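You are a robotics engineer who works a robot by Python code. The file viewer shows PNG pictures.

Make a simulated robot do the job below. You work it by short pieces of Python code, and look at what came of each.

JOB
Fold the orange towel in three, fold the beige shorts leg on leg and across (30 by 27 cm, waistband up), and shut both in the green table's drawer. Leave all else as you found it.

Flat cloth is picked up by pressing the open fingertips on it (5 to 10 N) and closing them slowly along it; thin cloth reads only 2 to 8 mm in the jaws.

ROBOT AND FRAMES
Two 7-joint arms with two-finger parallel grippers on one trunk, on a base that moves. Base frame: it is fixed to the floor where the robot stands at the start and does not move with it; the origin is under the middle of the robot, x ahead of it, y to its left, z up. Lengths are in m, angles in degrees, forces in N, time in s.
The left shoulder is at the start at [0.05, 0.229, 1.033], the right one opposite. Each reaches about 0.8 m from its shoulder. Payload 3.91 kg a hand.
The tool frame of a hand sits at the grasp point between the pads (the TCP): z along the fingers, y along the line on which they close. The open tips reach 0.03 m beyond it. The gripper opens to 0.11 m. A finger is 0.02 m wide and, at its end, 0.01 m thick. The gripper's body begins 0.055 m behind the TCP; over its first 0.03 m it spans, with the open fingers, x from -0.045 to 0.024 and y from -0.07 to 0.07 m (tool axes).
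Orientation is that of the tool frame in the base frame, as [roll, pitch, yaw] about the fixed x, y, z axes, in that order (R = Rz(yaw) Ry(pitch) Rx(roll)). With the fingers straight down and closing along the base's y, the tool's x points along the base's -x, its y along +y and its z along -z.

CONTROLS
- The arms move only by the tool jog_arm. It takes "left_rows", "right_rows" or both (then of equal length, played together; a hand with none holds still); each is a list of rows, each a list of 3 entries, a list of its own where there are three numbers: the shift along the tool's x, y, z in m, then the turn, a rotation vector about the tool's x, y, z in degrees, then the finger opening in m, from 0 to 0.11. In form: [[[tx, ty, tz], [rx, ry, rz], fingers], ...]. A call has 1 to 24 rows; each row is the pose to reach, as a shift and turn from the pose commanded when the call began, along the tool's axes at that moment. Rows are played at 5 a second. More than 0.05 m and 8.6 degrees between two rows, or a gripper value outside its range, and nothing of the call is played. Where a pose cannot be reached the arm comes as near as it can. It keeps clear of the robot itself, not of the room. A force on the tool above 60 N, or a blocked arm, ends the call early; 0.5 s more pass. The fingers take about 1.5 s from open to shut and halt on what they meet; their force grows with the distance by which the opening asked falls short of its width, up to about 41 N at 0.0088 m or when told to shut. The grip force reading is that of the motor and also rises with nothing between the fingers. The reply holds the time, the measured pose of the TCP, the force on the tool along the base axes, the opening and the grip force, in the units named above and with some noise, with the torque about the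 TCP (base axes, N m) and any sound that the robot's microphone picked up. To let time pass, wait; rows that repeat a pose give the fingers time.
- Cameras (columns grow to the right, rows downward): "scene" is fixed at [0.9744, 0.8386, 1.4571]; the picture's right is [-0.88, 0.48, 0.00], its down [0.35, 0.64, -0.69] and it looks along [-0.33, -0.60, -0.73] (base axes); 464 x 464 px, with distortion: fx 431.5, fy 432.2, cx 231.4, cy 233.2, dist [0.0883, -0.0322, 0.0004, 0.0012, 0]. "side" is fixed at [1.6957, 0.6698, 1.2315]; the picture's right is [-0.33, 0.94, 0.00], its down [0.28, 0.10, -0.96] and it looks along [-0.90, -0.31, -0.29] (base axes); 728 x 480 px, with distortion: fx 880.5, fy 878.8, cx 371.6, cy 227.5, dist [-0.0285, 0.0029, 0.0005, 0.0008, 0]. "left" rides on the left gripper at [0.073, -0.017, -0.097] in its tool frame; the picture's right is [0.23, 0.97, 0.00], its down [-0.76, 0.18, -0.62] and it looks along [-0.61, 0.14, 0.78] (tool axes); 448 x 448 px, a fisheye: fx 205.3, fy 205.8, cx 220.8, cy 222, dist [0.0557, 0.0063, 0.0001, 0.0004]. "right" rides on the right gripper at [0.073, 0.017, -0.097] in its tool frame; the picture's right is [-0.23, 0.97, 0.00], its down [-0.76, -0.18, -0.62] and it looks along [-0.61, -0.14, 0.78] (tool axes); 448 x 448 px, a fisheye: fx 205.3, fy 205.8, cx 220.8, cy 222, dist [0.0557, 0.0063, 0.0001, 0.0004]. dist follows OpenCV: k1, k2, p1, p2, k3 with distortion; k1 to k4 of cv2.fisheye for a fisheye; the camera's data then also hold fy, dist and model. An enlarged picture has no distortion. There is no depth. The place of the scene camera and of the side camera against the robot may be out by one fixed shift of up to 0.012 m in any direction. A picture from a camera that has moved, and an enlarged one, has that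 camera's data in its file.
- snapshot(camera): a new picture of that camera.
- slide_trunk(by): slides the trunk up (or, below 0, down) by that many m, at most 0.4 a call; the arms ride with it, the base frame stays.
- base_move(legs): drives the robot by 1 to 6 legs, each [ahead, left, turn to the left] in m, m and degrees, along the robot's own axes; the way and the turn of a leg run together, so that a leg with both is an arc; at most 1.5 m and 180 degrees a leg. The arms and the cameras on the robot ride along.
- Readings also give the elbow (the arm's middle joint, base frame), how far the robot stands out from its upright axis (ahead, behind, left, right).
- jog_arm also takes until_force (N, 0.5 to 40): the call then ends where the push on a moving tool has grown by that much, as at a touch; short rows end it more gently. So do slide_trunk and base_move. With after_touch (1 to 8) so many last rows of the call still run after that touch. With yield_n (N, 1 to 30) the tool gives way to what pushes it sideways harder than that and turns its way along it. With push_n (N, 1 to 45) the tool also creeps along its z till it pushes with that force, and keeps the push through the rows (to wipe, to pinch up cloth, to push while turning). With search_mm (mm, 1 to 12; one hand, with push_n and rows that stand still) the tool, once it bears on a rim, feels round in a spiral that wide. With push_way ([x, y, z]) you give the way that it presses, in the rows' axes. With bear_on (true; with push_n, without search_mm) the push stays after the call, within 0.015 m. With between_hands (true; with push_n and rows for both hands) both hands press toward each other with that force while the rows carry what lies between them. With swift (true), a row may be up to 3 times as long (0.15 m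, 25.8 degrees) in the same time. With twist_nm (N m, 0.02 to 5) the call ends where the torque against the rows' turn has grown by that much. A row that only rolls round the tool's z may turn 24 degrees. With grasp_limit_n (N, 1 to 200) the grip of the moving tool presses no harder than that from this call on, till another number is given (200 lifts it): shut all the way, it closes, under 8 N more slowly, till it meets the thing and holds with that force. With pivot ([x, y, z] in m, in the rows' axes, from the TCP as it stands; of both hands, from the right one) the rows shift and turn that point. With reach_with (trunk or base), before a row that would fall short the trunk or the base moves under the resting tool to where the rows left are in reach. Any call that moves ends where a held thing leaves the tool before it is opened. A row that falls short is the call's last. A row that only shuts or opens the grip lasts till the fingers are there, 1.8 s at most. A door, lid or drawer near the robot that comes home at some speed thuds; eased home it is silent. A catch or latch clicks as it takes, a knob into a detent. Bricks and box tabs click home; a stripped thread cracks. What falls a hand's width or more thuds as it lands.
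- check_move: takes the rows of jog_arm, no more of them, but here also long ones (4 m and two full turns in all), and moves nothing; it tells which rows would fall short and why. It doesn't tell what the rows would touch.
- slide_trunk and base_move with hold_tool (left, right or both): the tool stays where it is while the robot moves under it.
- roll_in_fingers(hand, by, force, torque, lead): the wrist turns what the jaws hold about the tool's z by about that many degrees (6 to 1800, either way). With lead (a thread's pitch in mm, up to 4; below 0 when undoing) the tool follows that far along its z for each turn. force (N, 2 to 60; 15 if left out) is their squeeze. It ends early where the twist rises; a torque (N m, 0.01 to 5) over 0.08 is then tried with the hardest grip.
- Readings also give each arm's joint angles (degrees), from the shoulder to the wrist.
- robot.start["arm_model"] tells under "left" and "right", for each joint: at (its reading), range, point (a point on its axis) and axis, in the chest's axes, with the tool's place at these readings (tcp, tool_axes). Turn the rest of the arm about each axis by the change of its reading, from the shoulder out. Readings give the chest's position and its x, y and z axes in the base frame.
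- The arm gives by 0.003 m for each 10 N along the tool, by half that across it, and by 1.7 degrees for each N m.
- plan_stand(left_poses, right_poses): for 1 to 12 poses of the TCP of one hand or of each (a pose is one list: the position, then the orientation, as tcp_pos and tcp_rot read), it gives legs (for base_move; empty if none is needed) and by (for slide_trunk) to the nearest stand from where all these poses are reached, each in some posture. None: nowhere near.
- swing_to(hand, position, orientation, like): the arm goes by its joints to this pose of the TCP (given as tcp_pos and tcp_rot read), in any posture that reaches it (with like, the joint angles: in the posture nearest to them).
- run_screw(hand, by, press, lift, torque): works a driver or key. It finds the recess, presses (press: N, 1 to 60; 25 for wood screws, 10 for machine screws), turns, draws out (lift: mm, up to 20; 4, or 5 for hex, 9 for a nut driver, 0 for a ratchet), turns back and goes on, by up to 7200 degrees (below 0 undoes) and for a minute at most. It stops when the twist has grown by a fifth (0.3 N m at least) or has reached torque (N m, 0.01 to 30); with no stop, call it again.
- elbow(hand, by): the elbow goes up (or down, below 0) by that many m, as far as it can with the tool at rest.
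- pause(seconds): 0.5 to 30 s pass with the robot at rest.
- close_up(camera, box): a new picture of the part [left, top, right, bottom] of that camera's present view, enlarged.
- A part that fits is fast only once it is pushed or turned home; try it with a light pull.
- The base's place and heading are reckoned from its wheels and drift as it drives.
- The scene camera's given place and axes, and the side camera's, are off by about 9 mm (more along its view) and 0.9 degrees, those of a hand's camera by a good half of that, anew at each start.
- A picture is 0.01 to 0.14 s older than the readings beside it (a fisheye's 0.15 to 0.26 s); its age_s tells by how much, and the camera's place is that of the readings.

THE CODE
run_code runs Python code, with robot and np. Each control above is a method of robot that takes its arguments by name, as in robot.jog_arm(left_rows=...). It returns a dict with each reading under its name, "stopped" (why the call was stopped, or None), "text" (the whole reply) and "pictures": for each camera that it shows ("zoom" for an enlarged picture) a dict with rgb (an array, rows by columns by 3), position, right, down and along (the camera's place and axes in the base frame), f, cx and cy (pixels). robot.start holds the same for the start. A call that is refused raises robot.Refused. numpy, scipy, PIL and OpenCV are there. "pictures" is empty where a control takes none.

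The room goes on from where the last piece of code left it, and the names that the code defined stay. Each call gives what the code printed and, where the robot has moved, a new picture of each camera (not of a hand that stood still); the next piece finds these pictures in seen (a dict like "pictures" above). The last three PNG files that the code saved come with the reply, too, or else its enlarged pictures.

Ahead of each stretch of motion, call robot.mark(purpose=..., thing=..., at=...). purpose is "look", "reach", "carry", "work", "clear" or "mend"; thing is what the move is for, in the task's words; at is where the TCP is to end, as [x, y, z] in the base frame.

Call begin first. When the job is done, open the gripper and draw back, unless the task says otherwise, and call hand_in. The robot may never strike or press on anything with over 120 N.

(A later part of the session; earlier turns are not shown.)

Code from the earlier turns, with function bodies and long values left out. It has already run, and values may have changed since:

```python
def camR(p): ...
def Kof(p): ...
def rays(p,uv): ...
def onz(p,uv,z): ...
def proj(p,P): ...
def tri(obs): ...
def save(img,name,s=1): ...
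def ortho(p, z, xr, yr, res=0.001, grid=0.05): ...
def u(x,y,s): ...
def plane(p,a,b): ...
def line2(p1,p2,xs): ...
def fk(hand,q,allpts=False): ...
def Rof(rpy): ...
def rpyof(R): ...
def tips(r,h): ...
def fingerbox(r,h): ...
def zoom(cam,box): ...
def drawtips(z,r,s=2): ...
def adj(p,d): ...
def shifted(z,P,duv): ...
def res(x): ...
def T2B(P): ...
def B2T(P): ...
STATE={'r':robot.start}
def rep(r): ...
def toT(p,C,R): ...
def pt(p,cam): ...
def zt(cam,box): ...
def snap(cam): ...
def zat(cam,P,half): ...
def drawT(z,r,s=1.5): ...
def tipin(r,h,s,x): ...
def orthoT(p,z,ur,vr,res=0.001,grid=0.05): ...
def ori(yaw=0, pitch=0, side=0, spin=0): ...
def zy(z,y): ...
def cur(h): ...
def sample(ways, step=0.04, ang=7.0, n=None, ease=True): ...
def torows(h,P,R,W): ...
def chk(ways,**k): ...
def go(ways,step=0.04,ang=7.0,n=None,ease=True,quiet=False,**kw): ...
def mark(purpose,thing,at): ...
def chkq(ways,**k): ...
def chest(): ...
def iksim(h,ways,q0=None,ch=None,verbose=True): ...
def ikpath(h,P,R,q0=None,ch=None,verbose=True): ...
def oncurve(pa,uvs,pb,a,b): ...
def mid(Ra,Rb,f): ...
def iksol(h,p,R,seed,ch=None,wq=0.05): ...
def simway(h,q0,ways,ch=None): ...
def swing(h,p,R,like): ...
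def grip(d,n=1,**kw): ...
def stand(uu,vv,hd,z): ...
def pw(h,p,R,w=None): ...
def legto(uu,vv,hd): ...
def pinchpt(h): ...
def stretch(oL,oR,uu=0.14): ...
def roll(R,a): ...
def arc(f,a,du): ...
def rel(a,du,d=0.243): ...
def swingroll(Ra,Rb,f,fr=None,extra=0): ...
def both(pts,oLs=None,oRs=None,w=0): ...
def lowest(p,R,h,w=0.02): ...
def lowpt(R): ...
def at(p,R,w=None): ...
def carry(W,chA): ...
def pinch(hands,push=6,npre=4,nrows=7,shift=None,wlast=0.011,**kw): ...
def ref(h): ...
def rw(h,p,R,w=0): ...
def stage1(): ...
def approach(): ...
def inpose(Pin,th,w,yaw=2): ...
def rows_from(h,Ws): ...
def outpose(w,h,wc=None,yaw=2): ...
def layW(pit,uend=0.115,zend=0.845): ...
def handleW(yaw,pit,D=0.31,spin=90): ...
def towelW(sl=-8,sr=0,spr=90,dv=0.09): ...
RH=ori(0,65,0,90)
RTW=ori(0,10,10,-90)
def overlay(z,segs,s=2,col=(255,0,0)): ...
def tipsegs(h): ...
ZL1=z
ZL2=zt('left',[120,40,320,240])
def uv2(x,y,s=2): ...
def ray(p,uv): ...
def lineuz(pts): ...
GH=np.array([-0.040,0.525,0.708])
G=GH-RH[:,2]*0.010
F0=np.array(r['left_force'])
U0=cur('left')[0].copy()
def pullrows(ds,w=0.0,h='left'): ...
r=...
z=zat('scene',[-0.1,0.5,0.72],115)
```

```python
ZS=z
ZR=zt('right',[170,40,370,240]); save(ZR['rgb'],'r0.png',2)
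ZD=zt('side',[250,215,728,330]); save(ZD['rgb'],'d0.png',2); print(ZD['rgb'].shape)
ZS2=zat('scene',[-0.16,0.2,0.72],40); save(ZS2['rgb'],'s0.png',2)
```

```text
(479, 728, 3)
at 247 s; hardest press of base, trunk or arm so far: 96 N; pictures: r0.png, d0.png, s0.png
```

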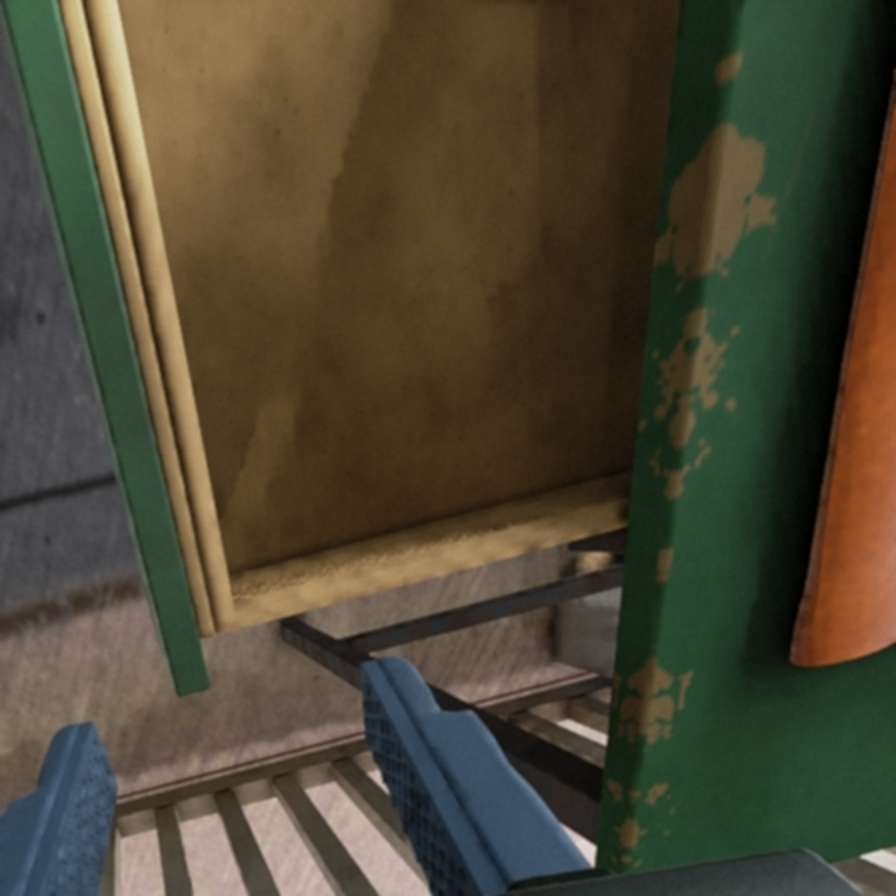

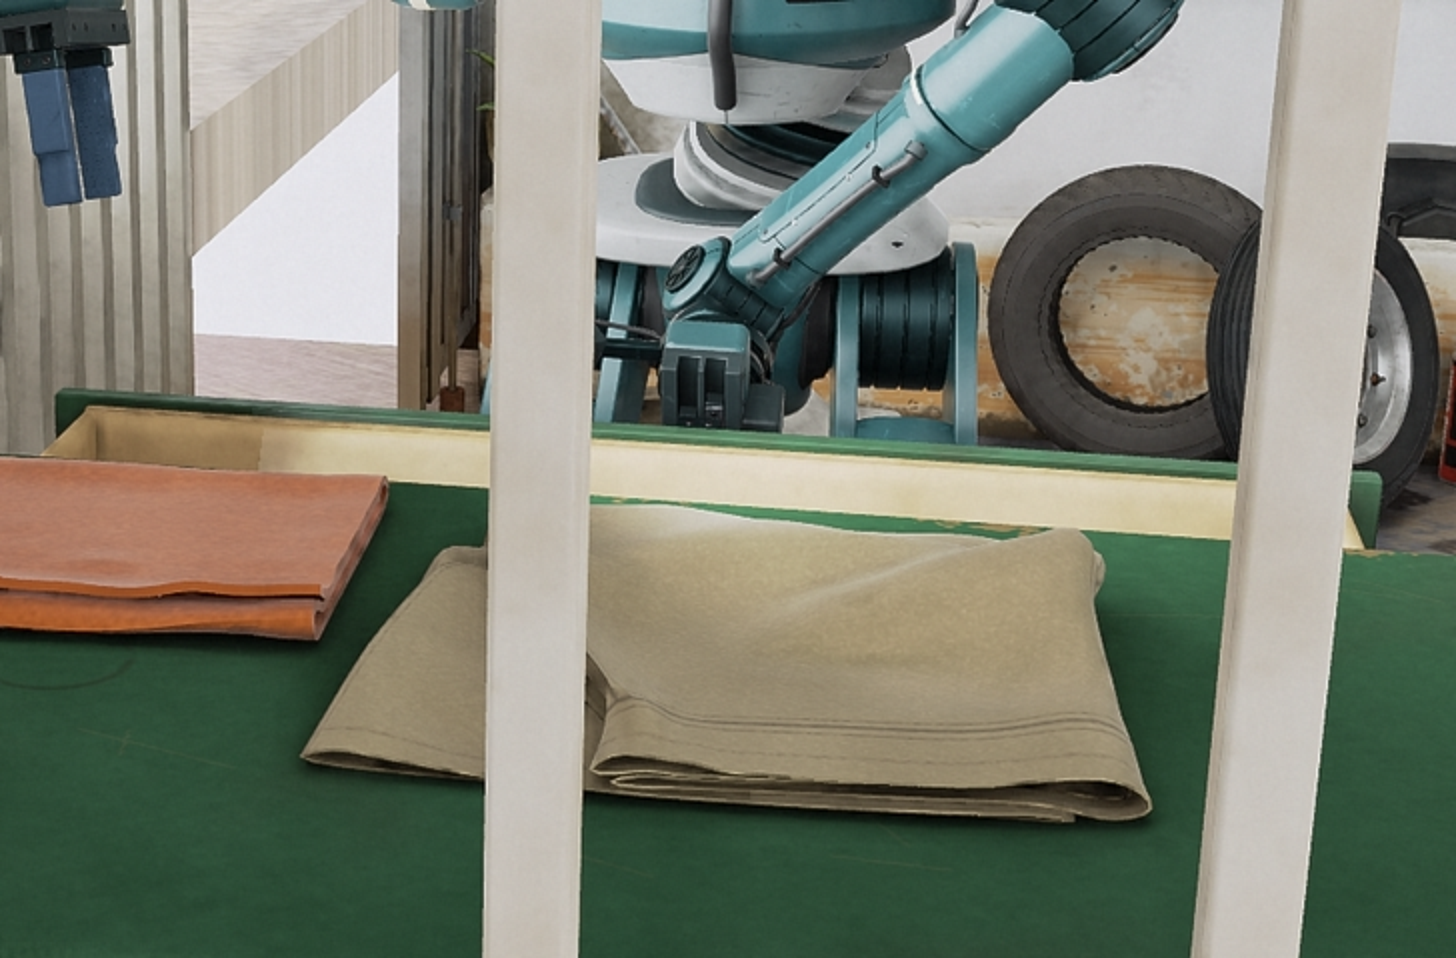

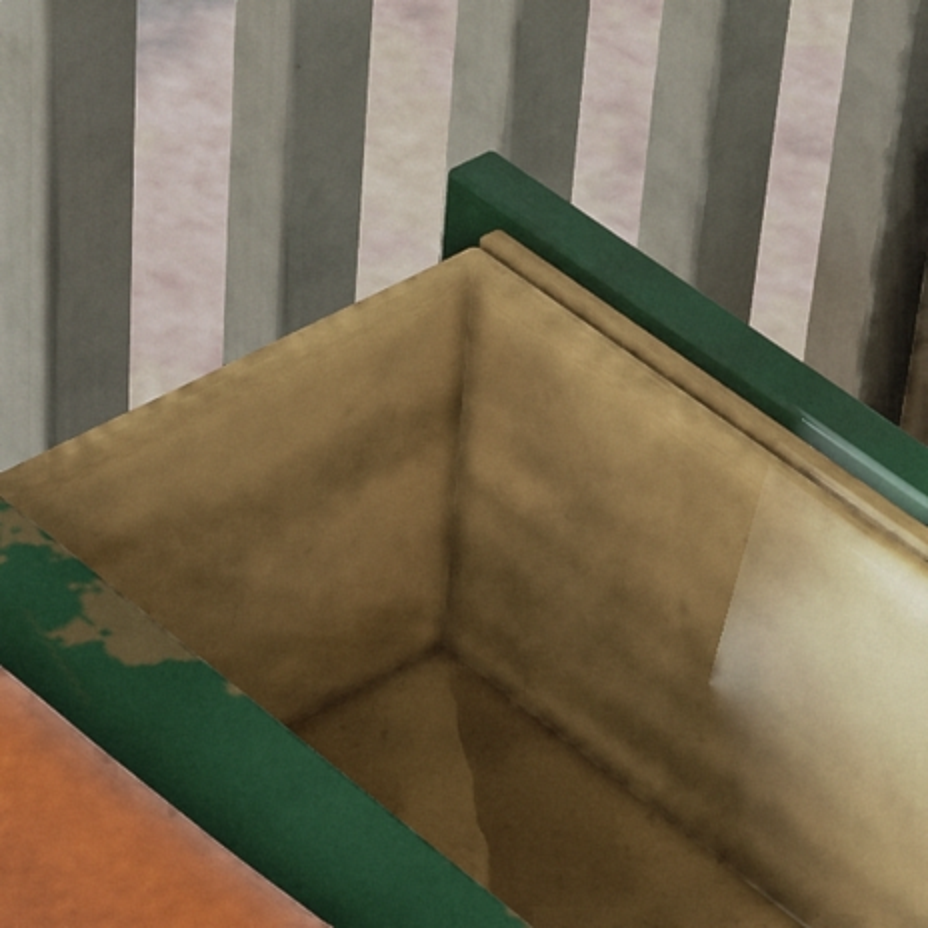

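```python
print('front top R outer',tri([(ZS2,uv2(492,152)),(ZR,uv2(177,694)),(ZD,uv2(63,389))]))
print('front top R inner',tri([(ZS2,uv2(451,172)),(ZR,uv2(207,688)),(ZD,uv2(58,394))]))
print('box top outer corner',tri([(ZS2,uv2(497,231)),(ZR,uv2(201,636))]))
print('box top inner corner',tri([(ZS2,uv2(476,266)),(ZR,uv2(231,600))]))
print('floor corner',tri([(ZS2,uv2(444,648)),(ZR,uv2(231,575))]))
print('front top L',onz(ZD,uv2(1378,474),0.777), 'box L', onz(ZD,uv2(1349,512),0.765),onz(ZD,uv2(1363,548),0.765))
for z_ in (0.65,0.66,0.67): print(z_,onz(ZS2,uv2(444,648),z_),onz(ZS,uv2(900,770),z_))
```

```text
front top R outer (array([-0.1955,  0.1628,  0.7723]), [0.0022, 0.0044, 0.0023])
front top R inner (array([-0.1824,  0.1633,  0.773 ]), [0.0021, 0.0036, 0.0016])
box top outer corner (array([-0.1797,  0.1848,  0.7692]), [0.0033, 0.0033])
box top inner corner (array([-0.1644,  0.1956,  0.7718]), [0.004, 0.004])
floor corner (array([-0.1517,  0.2023,  0.6701]), [0.0012, 0.0012])
front top L [[-0.1829  0.8783  0.777 ]] box L [[-0.1539  0.8613  0.765 ]] [[-0.1005  0.8608  0.765 ]]
0.65 [[-0.1692  0.1861  0.65  ]] [[-0.1748  0.7528  0.65  ]]
0.66 [[-0.1608  0.1947  0.66  ]] [[-0.1663  0.7544  0.66  ]]
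0.67 [[-0.1524  0.2033  0.67  ]] [[-0.1578  0.756   0.67  ]]
at 247 s; hardest press of base, trunk or arm so far: 96 N; pictures: none, as the robot has not moved
```

```python
ds=np.cumsum([0.008,0.014,0.016,0.016,0.013,0.008])
r=robot.jog_arm(left_rows=pullrows(ds),yield_n=8); rep(r)
if not r['stopped']:
    rem=0.325-(U0-cur('left')[0])[0]
    r=robot.jog_arm(left_rows=pullrows(np.linspace(0,rem,7)[1:]),until_force=15); rep(r)
print('open',U0-cur('left')[0])
z=zat('scene',[-0.15,0.5,0.72],115); save(z['rgb'],'s0.png',2)
save(np.hstack([snap('left')['rgb'],snap('right')['rgb']]),'h.png',1.6)
```

```text
t 248.5 stopped: None
left T [-0.3175  0.5245  0.7131] z [ 0.91  0.   -0.41] y [-0.41 -0.   -0.91] w 0.0096 gf 41.2 F [10.7, -4.5, -6.0] 
    q [86.4, -1.1, -136.8, 118.1, -164.6, 103.1, 52.7] elbT [-0.3504  0.7088  0.9831]
right T [-0.1937  0.1746  0.9179] z [ 0.17  0.17 -0.97] y [ 0.98 -0.    0.17] w 0.0612 gf 0.0 F [-0.2, -0.1, 0.2] 
    q [103.3, 60.2, -93.0, 89.8, -79.7, 85.1, -61.0] elbT [-0.4942  0.0124  1.0561]
base T [-0.7112  0.5014] 0.0 chest [-0.186, 0.2994, 1.0174]
left joints allow a turn about the tool's z of: [240.0, -120.0]|hardest press of base, trunk or arm so far: 96 N|stops so far: 3
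t 251.1 stopped: None
left T [-0.3737  0.5246  0.7133] z [ 0.91  0.   -0.42] y [-0.42 -0.   -0.91] w 0.0096 gf 40.5 F [10.7, -5.4, -9.0] 
    q [86.1, -10.0, -140.3, 123.5, -157.6, 111.6, 62.9] elbT [-0.3575  0.6625  0.9819]
right T [-0.1939  0.1745  0.9177] z [ 0.17  0.17 -0.97] y [ 0.99 -0.    0.17] w 0.0612 gf 0.2 F [-0.1, -0.4, 0.3] 
    q [103.3, 60.2, -93.0, 89.8, -79.7, 85.0, -61.0] elbT [-0.4942  0.0124  1.0561]
base T [-0.7112  0.5013] 0.0 chest [-0.186, 0.2993, 1.0177]
left joints allow a turn about the tool's z of: [250.0, -110.0]|hardest press of base, trunk or arm so far: 96 N|stops so far: 3
open [0.3255 0.0002 0.0008]
at 251 s; hardest press of base, trunk or arm so far: 96 N; pictures: scene, left, side, s0.png, h.png
```

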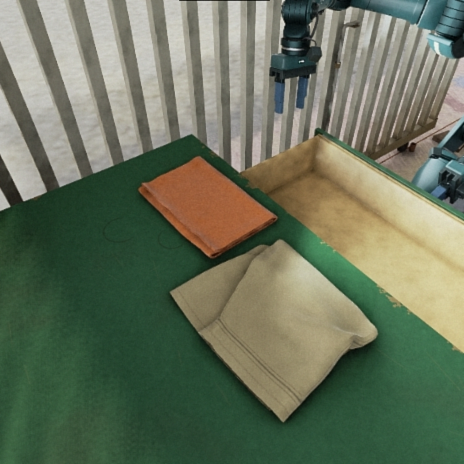

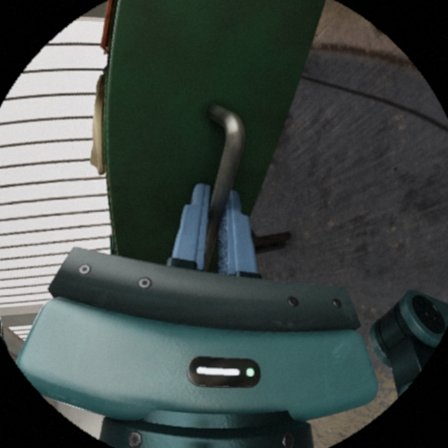

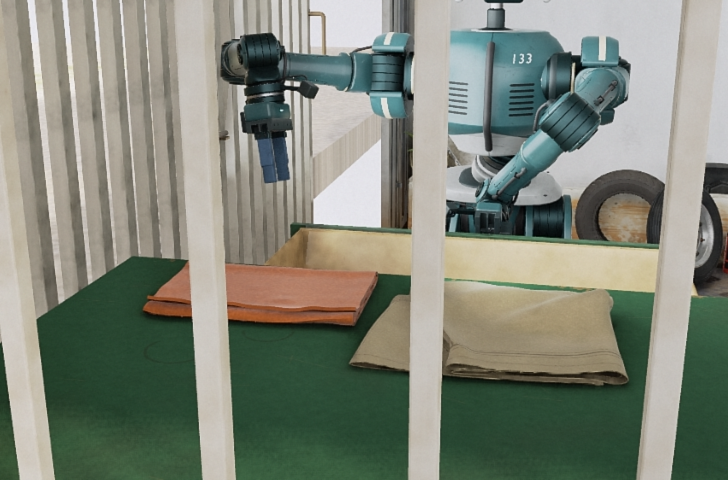

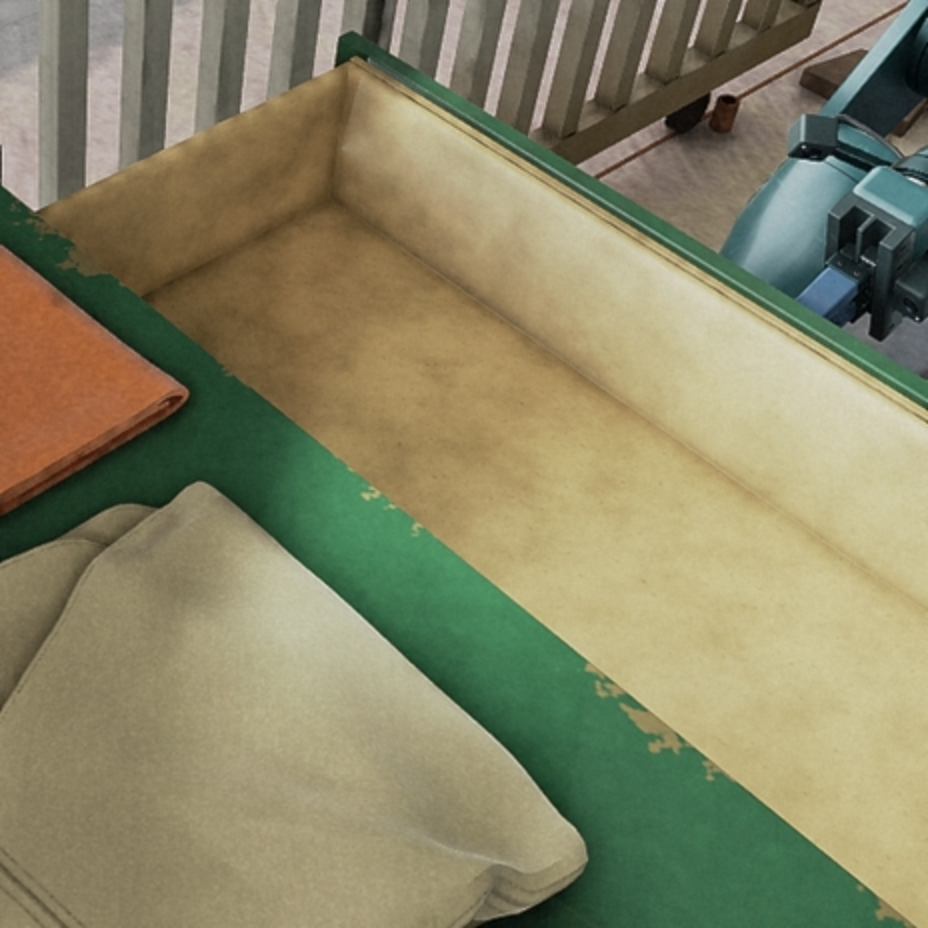

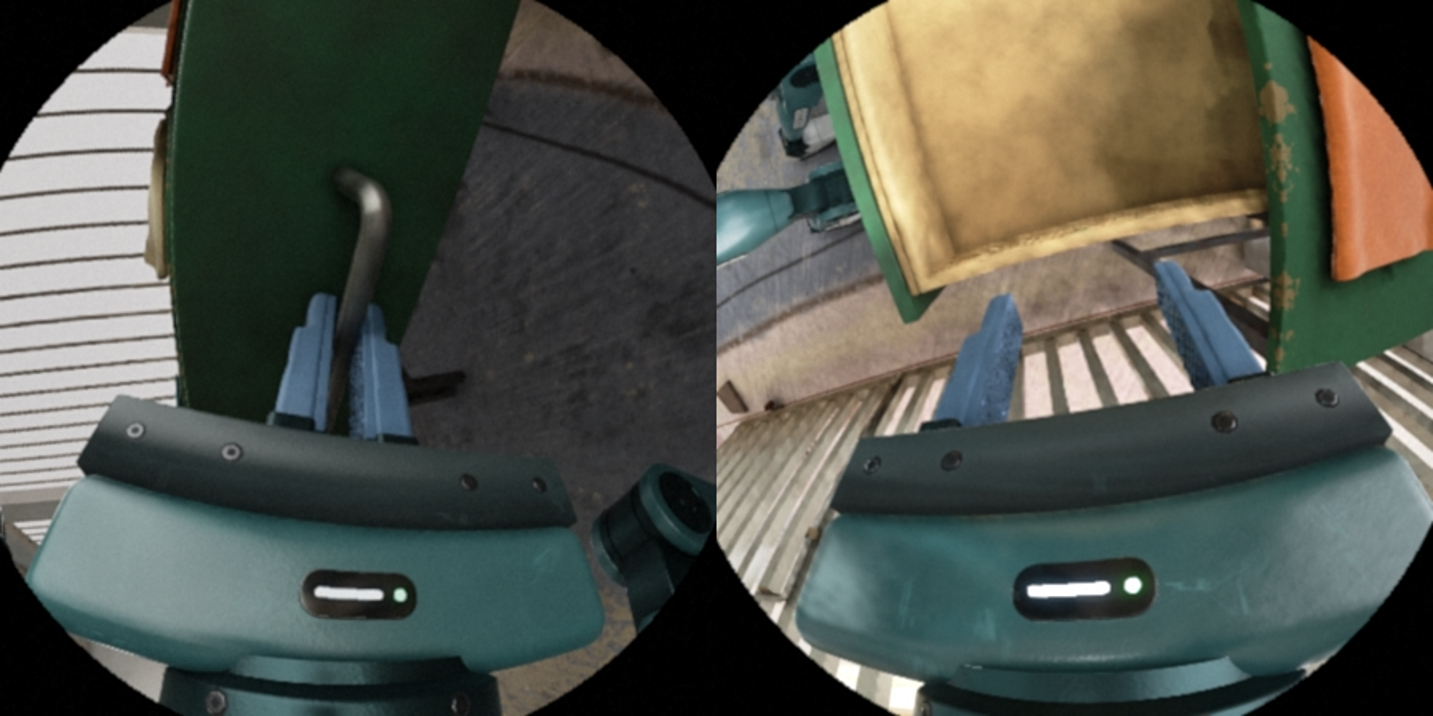

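```python
LTW=ori(0,10,-10,90)
p0,R0=cur('left')
W={'left':[(p0+[-0.024,0,0.015],ori(0,59,0,90),0.045),(np.array([-0.395,0.52,0.80]),ori(0,48,0,90),0.05),(np.array([-0.32,0.47,0.885]),ori(0,28,-5,90),0.06),rw('left',[-0.18,0.385,0.89],LTW,0.06)]}
W['right']=[(cur('right')[0],RTW,0.06)]*3+[rw('right',[-0.18,0.205,0.89],RTW,0.06)]
print(chkq(W))
```

```text
(12, "left hand would fall short: row 2, 3, 4, 5, 6, 7, 8, 9, 10, 11, 12 (row 2: the arm would meet the robot's body; short by 0.019 m and 5.0 degrees; another posture of the arm reaches the last pose; with reach_with the robot looks for a place from which the rows are in reach)")
at 251 s; hardest press of base, trunk or arm so far: 96 N; pictures: scene, side
```

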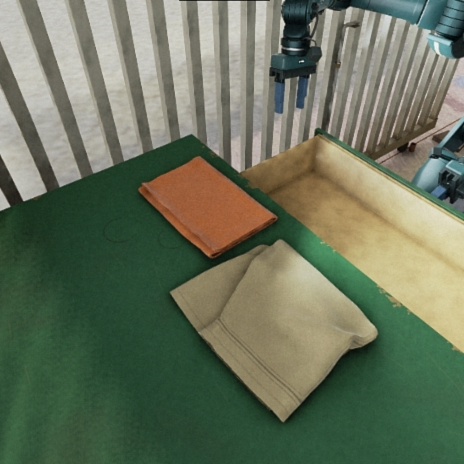

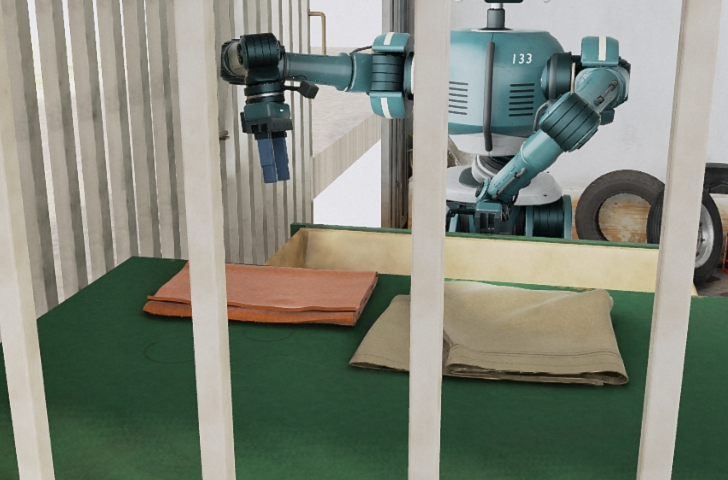

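```python
Bb=np.array([-0.3655,0.5246,0.7095])
def barpose(p,s,w,dv=0): 
    R=ori(0,p,0,90); return (Bb+[0,dv,0]-R[:,2]*s,R,w)
W={'left':[barpose(55,0.014,0.028),barpose(36,0.026,0.03),barpose(22,0.06,0.03),(np.array([-0.36,0.505,0.86]),ori(0,14,-3,90),0.045),rw('left',[-0.18,0.385,0.89],LTW,0.06)]}
W['right']=[(cur('right')[0],RTW,0.06)]*4+[rw('right',[-0.18,0.205,0.89],RTW,0.06)]
print(chkq(W))
```

```text
(16, 'every row is in reach')
at 251 s; hardest press of base, trunk or arm so far: 96 N; pictures: scene, side
```

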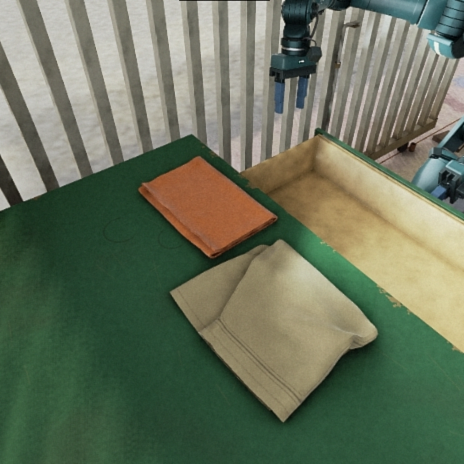

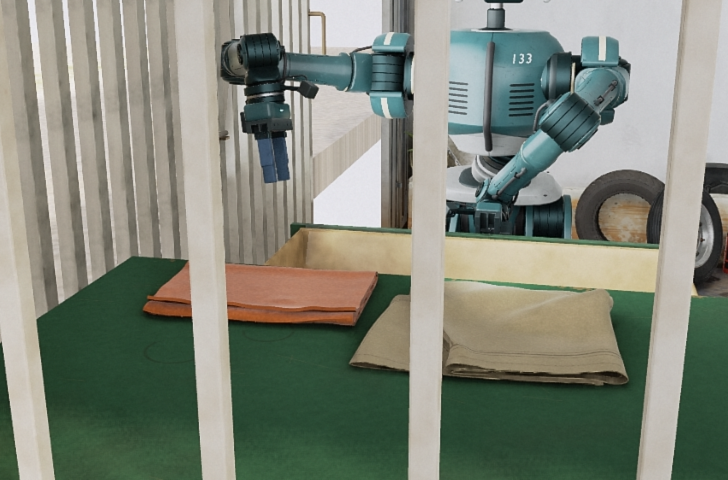

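```python
mark('clear','drawer',[-0.18,0.385,0.92])
r=grip({'left':0.028})
print(chkq(W))
r=go(W)
save(np.hstack([snap('left')['rgb'],snap('right')['rgb']]),'h.png',1.6)
```

```text
t 252.5 stopped: None
left T [-0.3737  0.5245  0.7131] z [ 0.91  0.   -0.42] y [-0.42 -0.   -0.91] w 0.0276 gf 0.1 F [-3.1, -0.1, -1.1] 
    q [86.2, -10.1, -140.3, 123.3, -157.5, 111.3, 62.8] elbT [-0.3575  0.6625  0.9819]
right T [-0.1943  0.1746  0.9183] z [ 0.17  0.17 -0.97] y [ 0.98 -0.    0.17] w 0.0612 gf 0.0 F [-0.1, -0.1, 0.3] 
    q [103.3, 60.2, -93.0, 89.7, -79.7, 85.0, -61.0] elbT [-0.4942  0.0124  1.0561]
base T [-0.7112  0.5014] 0.0 chest [-0.1867, 0.2995, 1.0177]
left joints allow a turn about the tool's z of: [250.0, -110.0]|hardest press of base, trunk or arm so far: 96 N|stops so far: 3
(16, 'every row is in reach')
t 256.2 stopped: None
left T [-0.1914  0.39    0.9201] z [ 0.16 -0.17 -0.97] y [-0.99  0.   -0.17] w 0.0588 gf 0.1 F [-1.0, 0.5, -0.9] 
    q [103.0, -3.7, -92.9, 62.9, -81.6, 79.9, -24.0] elbT [-0.3589  0.6898  1.086 ]
right T [-0.1848  0.2002  0.9192] z [ 0.17  0.17 -0.97] y [ 0.98 -0.    0.17] w 0.0612 gf 0.0 F [0.0, -0.4, 0.0] 
    q [102.8, 56.5, -92.6, 89.0, -80.0, 84.4, -58.1] elbT [-0.4775  0.0246  1.059 ]
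base T [-0.7112  0.5014] 0.0 chest [-0.1868, 0.2994, 1.018]
left joints allow a turn about the tool's z of: [140.0, -200.0]|right joints allow a turn about the tool's z of: [230.0, -110.0]|hardest press of base, trunk or arm so far: 96 N|stops so far: 3
at 256 s; hardest press of base, trunk or arm so far: 96 N; pictures: scene, right, left, side, h.png
```

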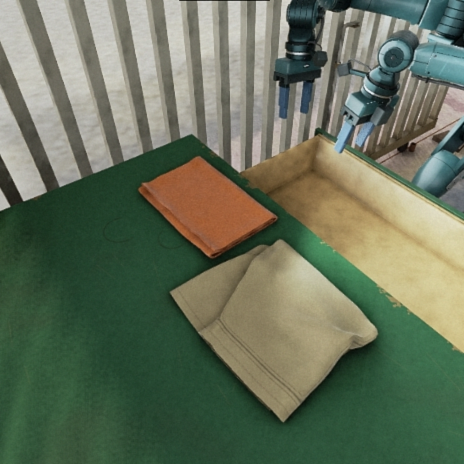

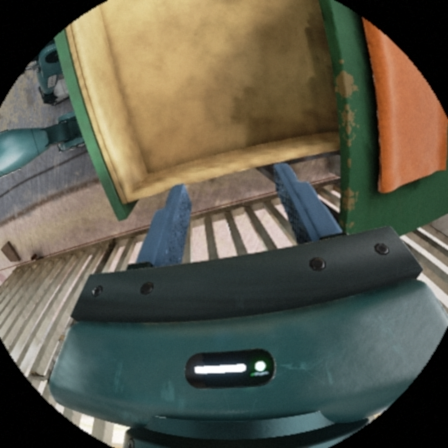

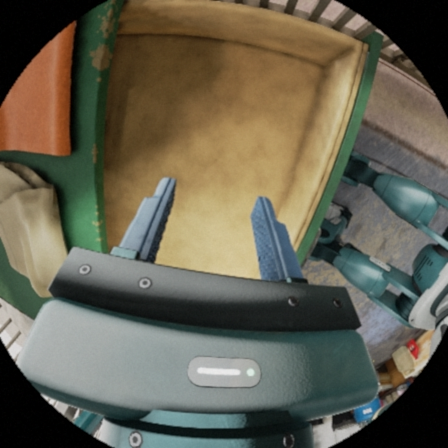

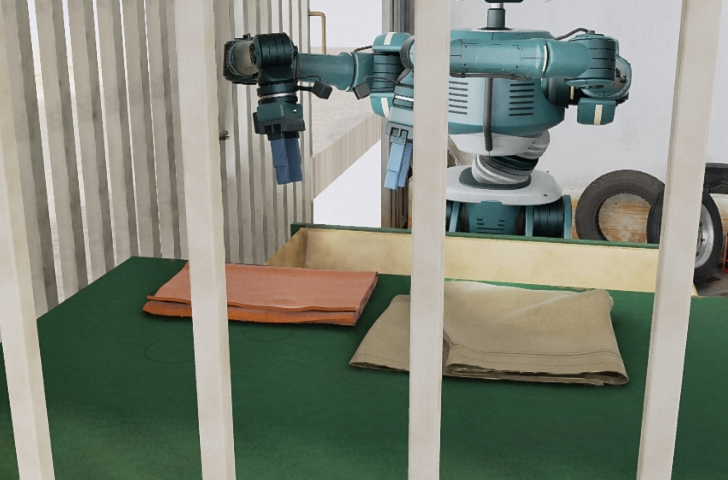

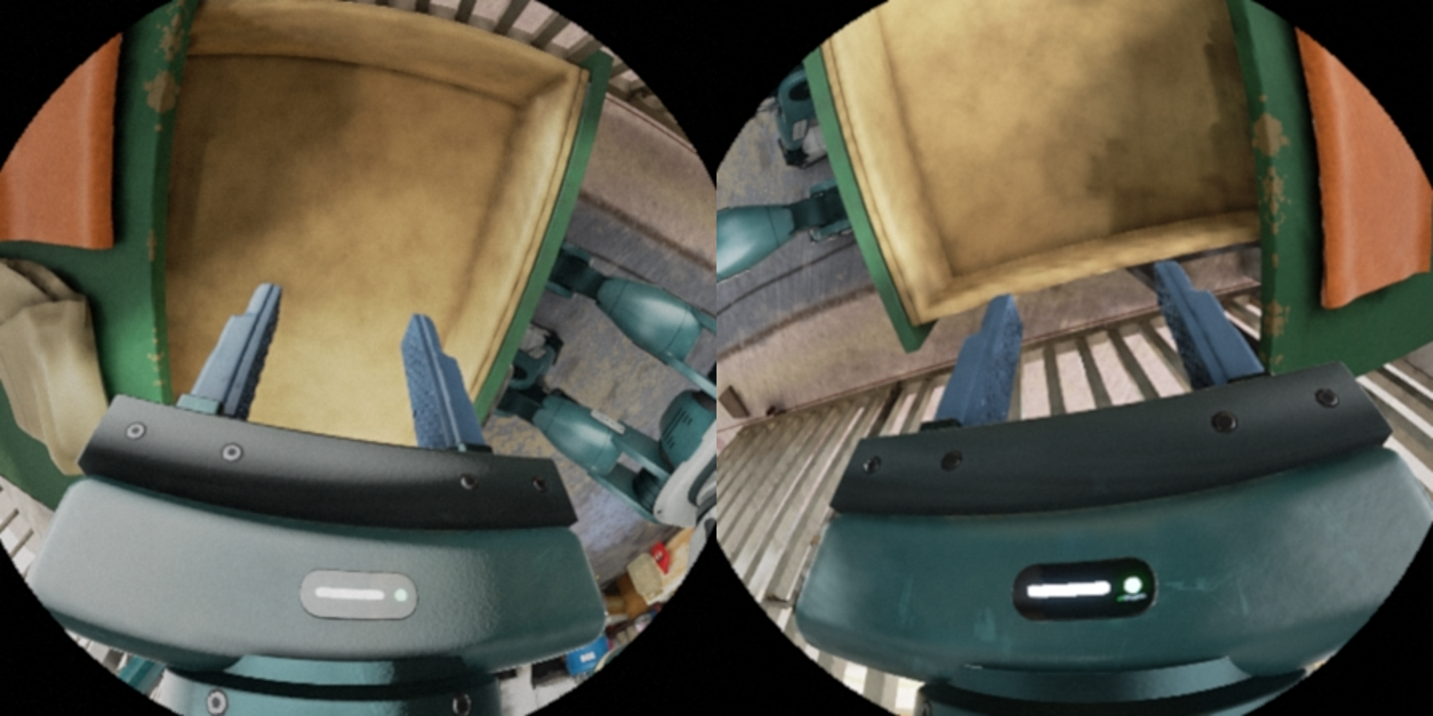

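```python
SP={'left':90,'right':-90}; SD={'left':-10,'right':10}
def carryW(vs,ues,dv,zh,zt_,uend,sd=SD,sde=None,ut=-0.035):
    out={}; sde=sde or sd
    for h in ('left','right'):
        v=vs[h]; ue=ues[h]; o=lambda p,s=sd[h]: ori(0,p,s,SP[h])
        out[h]=[rw(h,[ue+0.015,v,0.85],o(9),0.06),rw(h,[ue+0.02,v,0.807],o(9),0.06),rw(h,[ue+0.04,v,0.807],o(20),0),
                rw(h,[ue+0.04,v,zh],o(22),0),rw(h,[ut-0.01,v+dv,zh-0.03],o(12),0),rw(h,[ut,v+dv,zt_],o(8,sde[h]),0),rw(h,[uend,v+dv,0.69],o(0,sde[h]),0),rw(h,[uend,v+dv,0.85],o(0,sde[h]),0.06)]
    return out
WT=carryW({'left':0.358,'right':0.172},{'left':0.036,'right':0.045},0.09,0.97,0.82,-0.19,sde={'left':-14,'right':6})
WS=carryW({'left':0.675,'right':0.49},{'left':0.073,'right':0.07},0.097,1.04,0.88,-0.22)
for st in (stand(-0.53,0.48,0,1.017),stand(-0.53,0.50,0,1.017),stand(-0.53,0.60,0,1.017)):
    print(st[0],'towel',chkq(carry(WT,st))); print('   shorts',chkq(carry(WS,st)))
```

```text
[-0.53   0.48   1.017] towel (31, 'every row is in reach')
   shorts (51, 'every row is in reach')
[-0.53   0.5    1.017] towel (32, 'every row is in reach')
   shorts (50, 'every row is in reach')
[-0.53   0.6    1.017] towel (34, 'left hand would fall short: row 3, 4, 5, 6, 7, 8, 9, 10, 11 (row 3: joint 2 at its end (1 is at the shoulder); short by 0.06 m and 0.0 degrees; another posture of the arm reaches the last pose; with reach_with the robot looks for a place from which the rows are in reach)')
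   shorts (43, 'every row is in reach')
at 256 s; hardest press of base, trunk or arm so far: 96 N; pictures: scene, side
```

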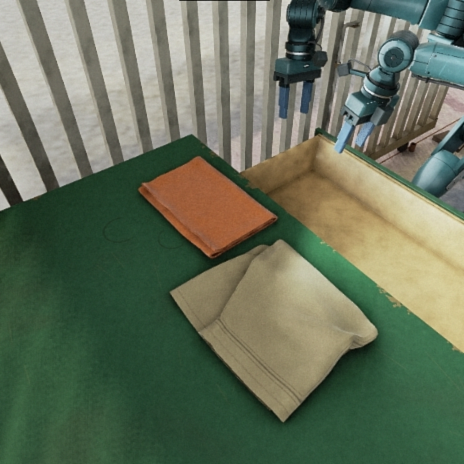

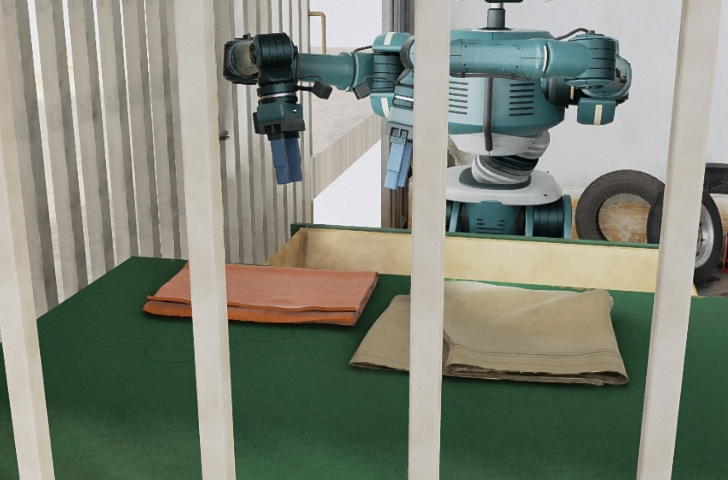

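```python
leg=legto(-0.532,0.485,0); print(leg)
mark('reach','orange towel',[0.06,0.265,0.84])
r=robot.base_move(legs=[leg]); STATE['r']=r; rep(r)
if not r['stopped']:
    W={h:[WT[h][0]] for h in WT}
    print(chkq(W))
    r=go(W,step=0.03)
a=zat('scene',ref('left'),30); b=zat('scene',ref('right'),30)
save(np.hstack([overlay(a,tipsegs('left'),1.4),overlay(b,tipsegs('right'),1.4)]),'s0.png')
a=zat('side',ref('left'),30); b=zat('side',ref('right'),30)
save(np.hstack([overlay(a,tipsegs('left'),1),overlay(b,tipsegs('right'),1)]),'d0.png')
HL=snap('left');HR=snap('right')
save(np.hstack([HL['rgb'],HR['rgb']]),'h.png',1.6)
```

```text
[0.17921277873010566, -0.01635645294976873, 0.0]
t 257.9 stopped: None
left T [-0.0121  0.3728  0.9198] z [ 0.17 -0.17 -0.97] y [-0.99  0.01 -0.17] w 0.0588 gf 0.0 F [-0.6, 0.2, -0.3] 
    q [103.1, -3.5, -93.0, 63.2, -81.7, 79.7, -23.8] elbT [-0.1787  0.6728  1.087 ]
right T [-0.0064  0.1822  0.9191] z [ 0.17  0.17 -0.97] y [ 0.98 -0.    0.17] w 0.0612 gf 0.1 F [0.2, -0.2, -0.1] 
    q [102.8, 56.5, -92.7, 89.0, -80.0, 84.4, -58.1] elbT [-0.3003  0.0069  1.059 ]
base T [-0.5294  0.4856] -0.2999999999999998 chest [-0.0069, 0.3058, 1.0179]
hardest press of base, trunk or arm so far: 96 N|stops so far: 3
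(4, 'every row is in reach')
t 259.5 stopped: None
left T [0.0467 0.3637 0.8794] z [ 0.16 -0.17 -0.97] y [-0.99  0.   -0.16] w 0.0588 gf 0.2 F [-0.7, 0.4, -0.7] 
    q [96.9, -13.6, -94.2, 37.9, -82.2, 78.2, -39.3] elbT [-0.1848  0.619   1.0519]
right T [0.056  0.1676 0.8786] z [ 0.15  0.17 -0.97] y [0.99 0.   0.16] w 0.0612 gf 0.1 F [0.0, -0.2, 0.2] 
    q [96.9, 47.1, -93.1, 69.4, -80.3, 81.6, -69.3] elbT [-0.2577  0.0406  1.0441]
base T [-0.5286  0.4845] -0.09999999999999964 chest [-0.0064, 0.3059, 1.0179]
left joints allow a turn about the tool's z of: [130.0, -210.0]|right joints allow a turn about the tool's z of: [240.0, -100.0]|hardest press of base, trunk or arm so far: 96 N|stops so far: 3
at 260 s; hardest press of base, trunk or arm so far: 96 N; pictures: scene, right, left, side, s0.png, d0.png, h.png
```

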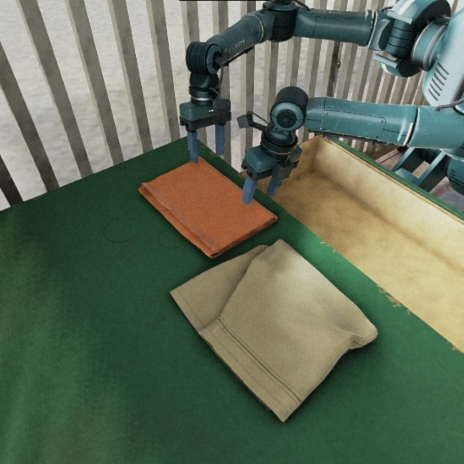

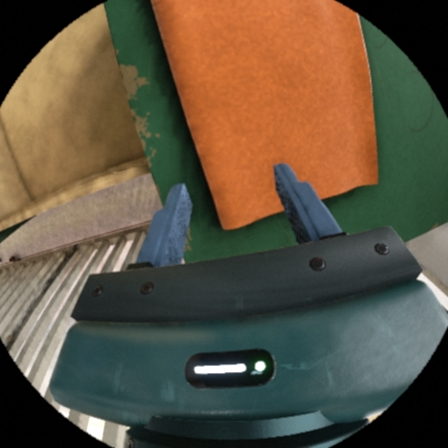

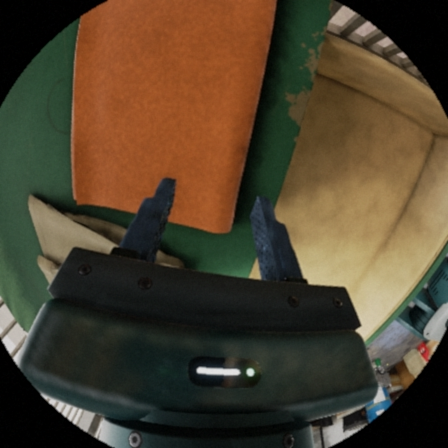

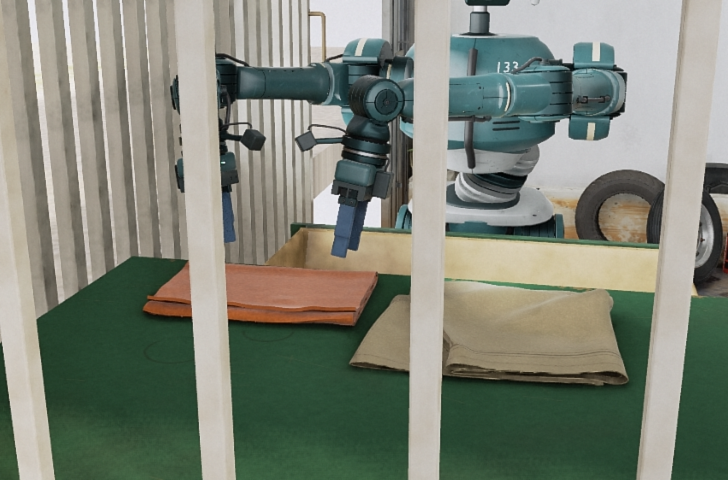

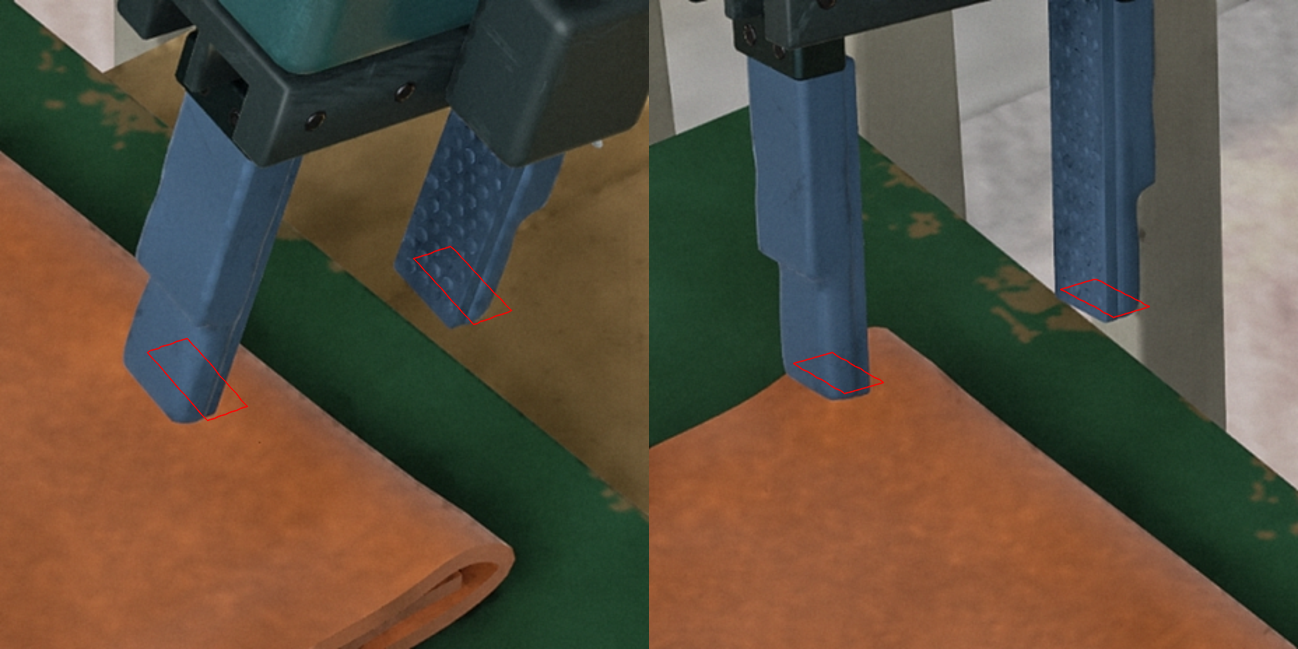

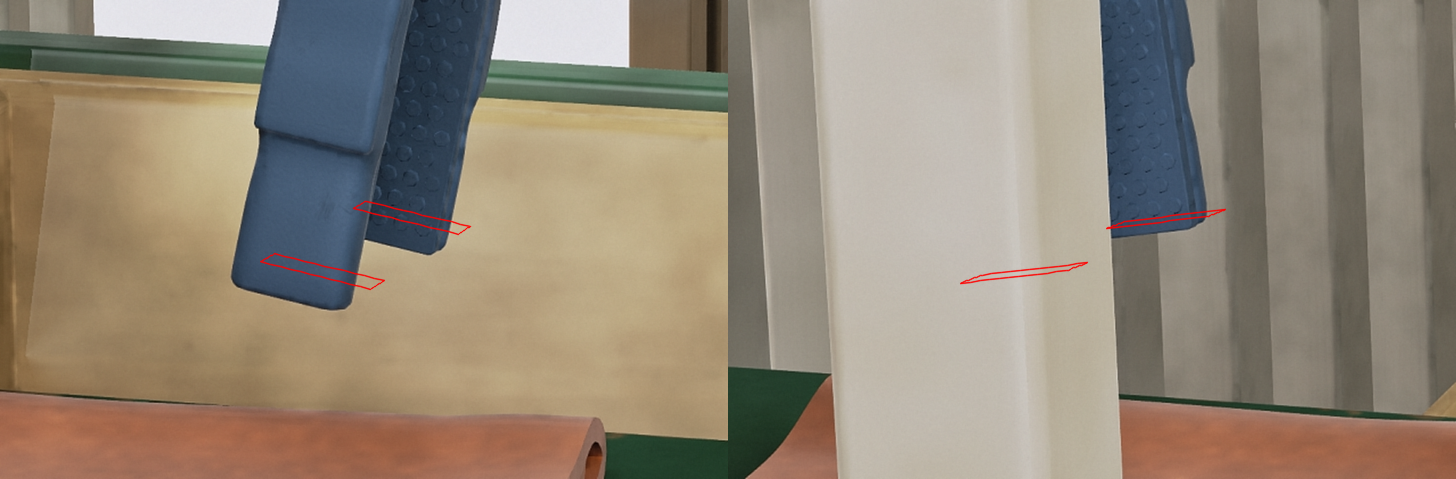

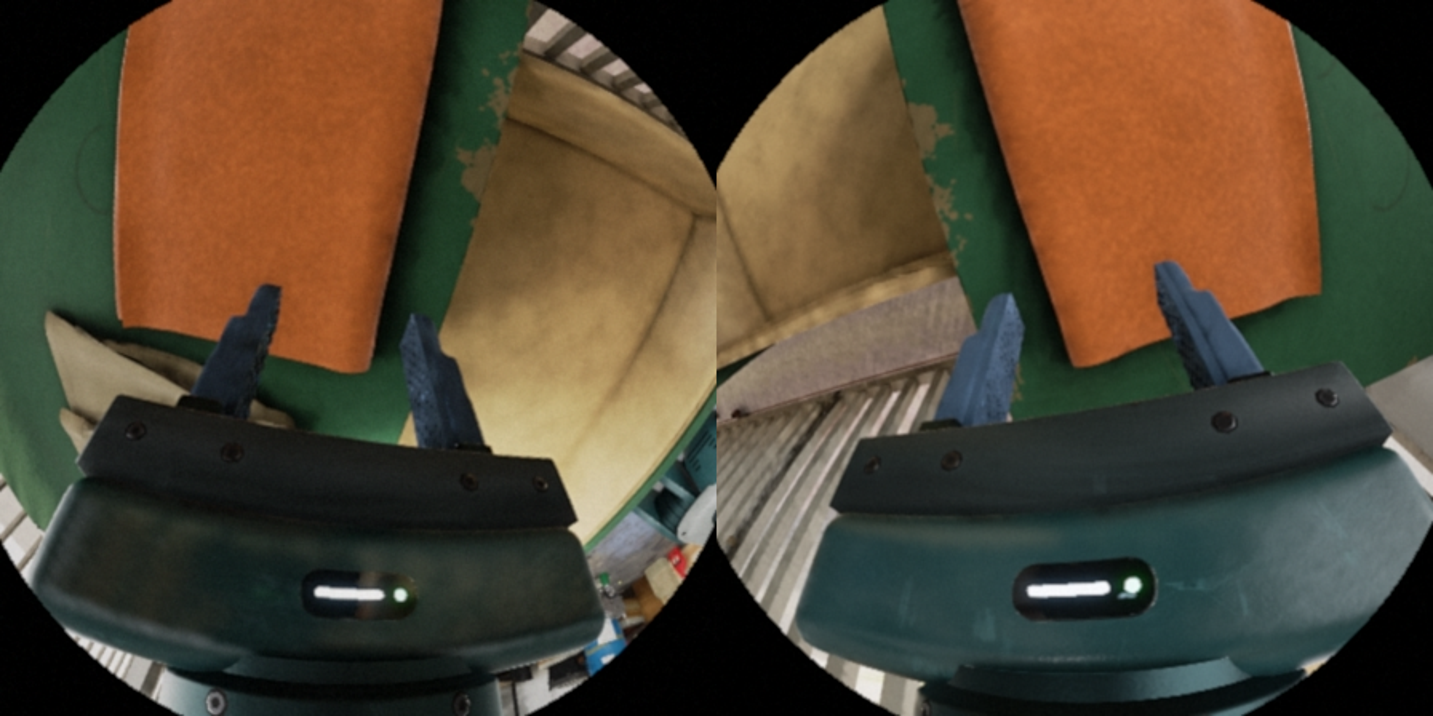

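```python
s=1.6
def e(p,x,y,z,off=0): return onz(p,((x-off+0.5)/s-0.5,(y+0.5)/s-0.5),z)[0].round(4)
print('L',[e(HL,x,y,0.811) for x,y in ((372,365),(388,280),(405,200),(425,100))], 'corner',e(HL,345,371,0.815), 'table edge',e(HL,470,260,0.8))
print('R',[e(HR,x,y,0.811,716.8) for x,y in ((1075,365),(1042,260),(1016,180),(990,100))], 'table edge',e(HR,960,280,0.8,716.8))
print('floor corner',tri([(HL,((697+.5)/s-.5,(215+.5)/s-.5)),(HR,((765-716.8+.5)/s-.5,(315+.5)/s-.5))]))
```

```text
L [array([0.0298, 0.3996, 0.811 ]), array([0.0343, 0.3452, 0.811 ]), array([0.0366, 0.3007, 0.811 ]), array([0.0395, 0.2471, 0.811 ])] corner [0.0452 0.4064 0.815 ] table edge [-0.0088  0.3228  0.8   ]
R [array([0.049 , 0.1223, 0.811 ]), array([0.0446, 0.1891, 0.811 ]), array([0.0412, 0.2336, 0.811 ]), array([0.0379, 0.278 , 0.811 ])] table edge [-0.0054  0.1882  0.8   ]
floor corner (array([-0.2409,  0.2079,  0.7176]), [0.0049, 0.0049])
at 260 s; hardest press of base, trunk or arm so far: 96 N; pictures: none, as the robot has not moved
```

```python
SG={'left':1,'right':-1}   # sign of the tool's y toward the robot
def edgepose(h,O,th,w,yaw,wc=None,sd=None):
    R=ori(yaw,th,SD[h] if sd is None else sd,SP[h])
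    return (np.array(O)-R@np.array([0,SG[h]*(w/2+0.01),0.03]),R,w if wc is None else wc)
def outer(h):
    p,R=cur(h); w=STATE['r'][h+'_width']; return p+R@[0,SG[h]*(w/2+0.01),0.03]
def inner(h):
    p,R=cur(h); w=STATE['r'][h+'_width']; return p+R@[0,-SG[h]*w/2,0.03]
YT=3.5
W={'left':[edgepose('left',[0.033-0.016,0.361,0.809],8.5,0.06,YT)],'right':[edgepose('right',[0.0457-0.016,0.174,0.807],8.5,0.06,YT)]}
print(chkq(W))
r=go(W,n=4,quiet=True)
r=robot.jog_arm(left_rows=[[[0,0,0],[0,0,0],0.06]]*5,right_rows=[[[0,0,0],[0,0,0],0.06]]*5,push_n=8); rep(r)
for h in ('left','right'): print(h,outer(h),inner(h),r[h+'_moment'])
save(np.hstack([snap('left')['rgb'],snap('right')['rgb']]),'h.png',1.6)
```

```text
(3, 'every row is in reach')
t 262.0 stopped: None
left T [0.0526 0.3671 0.8398] z [ 0.16 -0.16 -0.97] y [-0.99 -0.06 -0.15] w 0.0588 gf 0.0 F [-1.8, 1.3, 8.0] 
    q [92.8, -14.6, -96.1, 35.2, -83.6, 75.2, -37.1] elbT [-0.1842  0.614   1.0301]
right T [0.0654 0.1714 0.8383] z [ 0.14  0.18 -0.97] y [0.99 0.05 0.15] w 0.0612 gf 0.2 F [-0.3, -2.1, 8.2] 
    q [92.2, 44.6, -93.2, 65.4, -80.6, 78.1, -74.4] elbT [-0.2473  0.0505  1.0257]
base T [-0.5286  0.4845] -0.09999999999999964 chest [-0.0075, 0.3062, 1.0181]
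left joints allow a turn about the tool's z of: [130.0, -210.0]|right joints allow a turn about the tool's z of: [250.0, -90.0]|hardest press of base, trunk or arm so far: 96 N|stops so far: 3
left [0.0185 0.3597 0.8047] [0.0864 0.3641 0.815 ] [0.0, 0.09, 0.0]
right [0.0294 0.1746 0.803 ] [0.0997 0.1785 0.8137] [-0.14, 0.22, 0.01]
at 262 s; hardest press of base, trunk or arm so far: 96 N; pictures: scene, right, left, side, h.png
```

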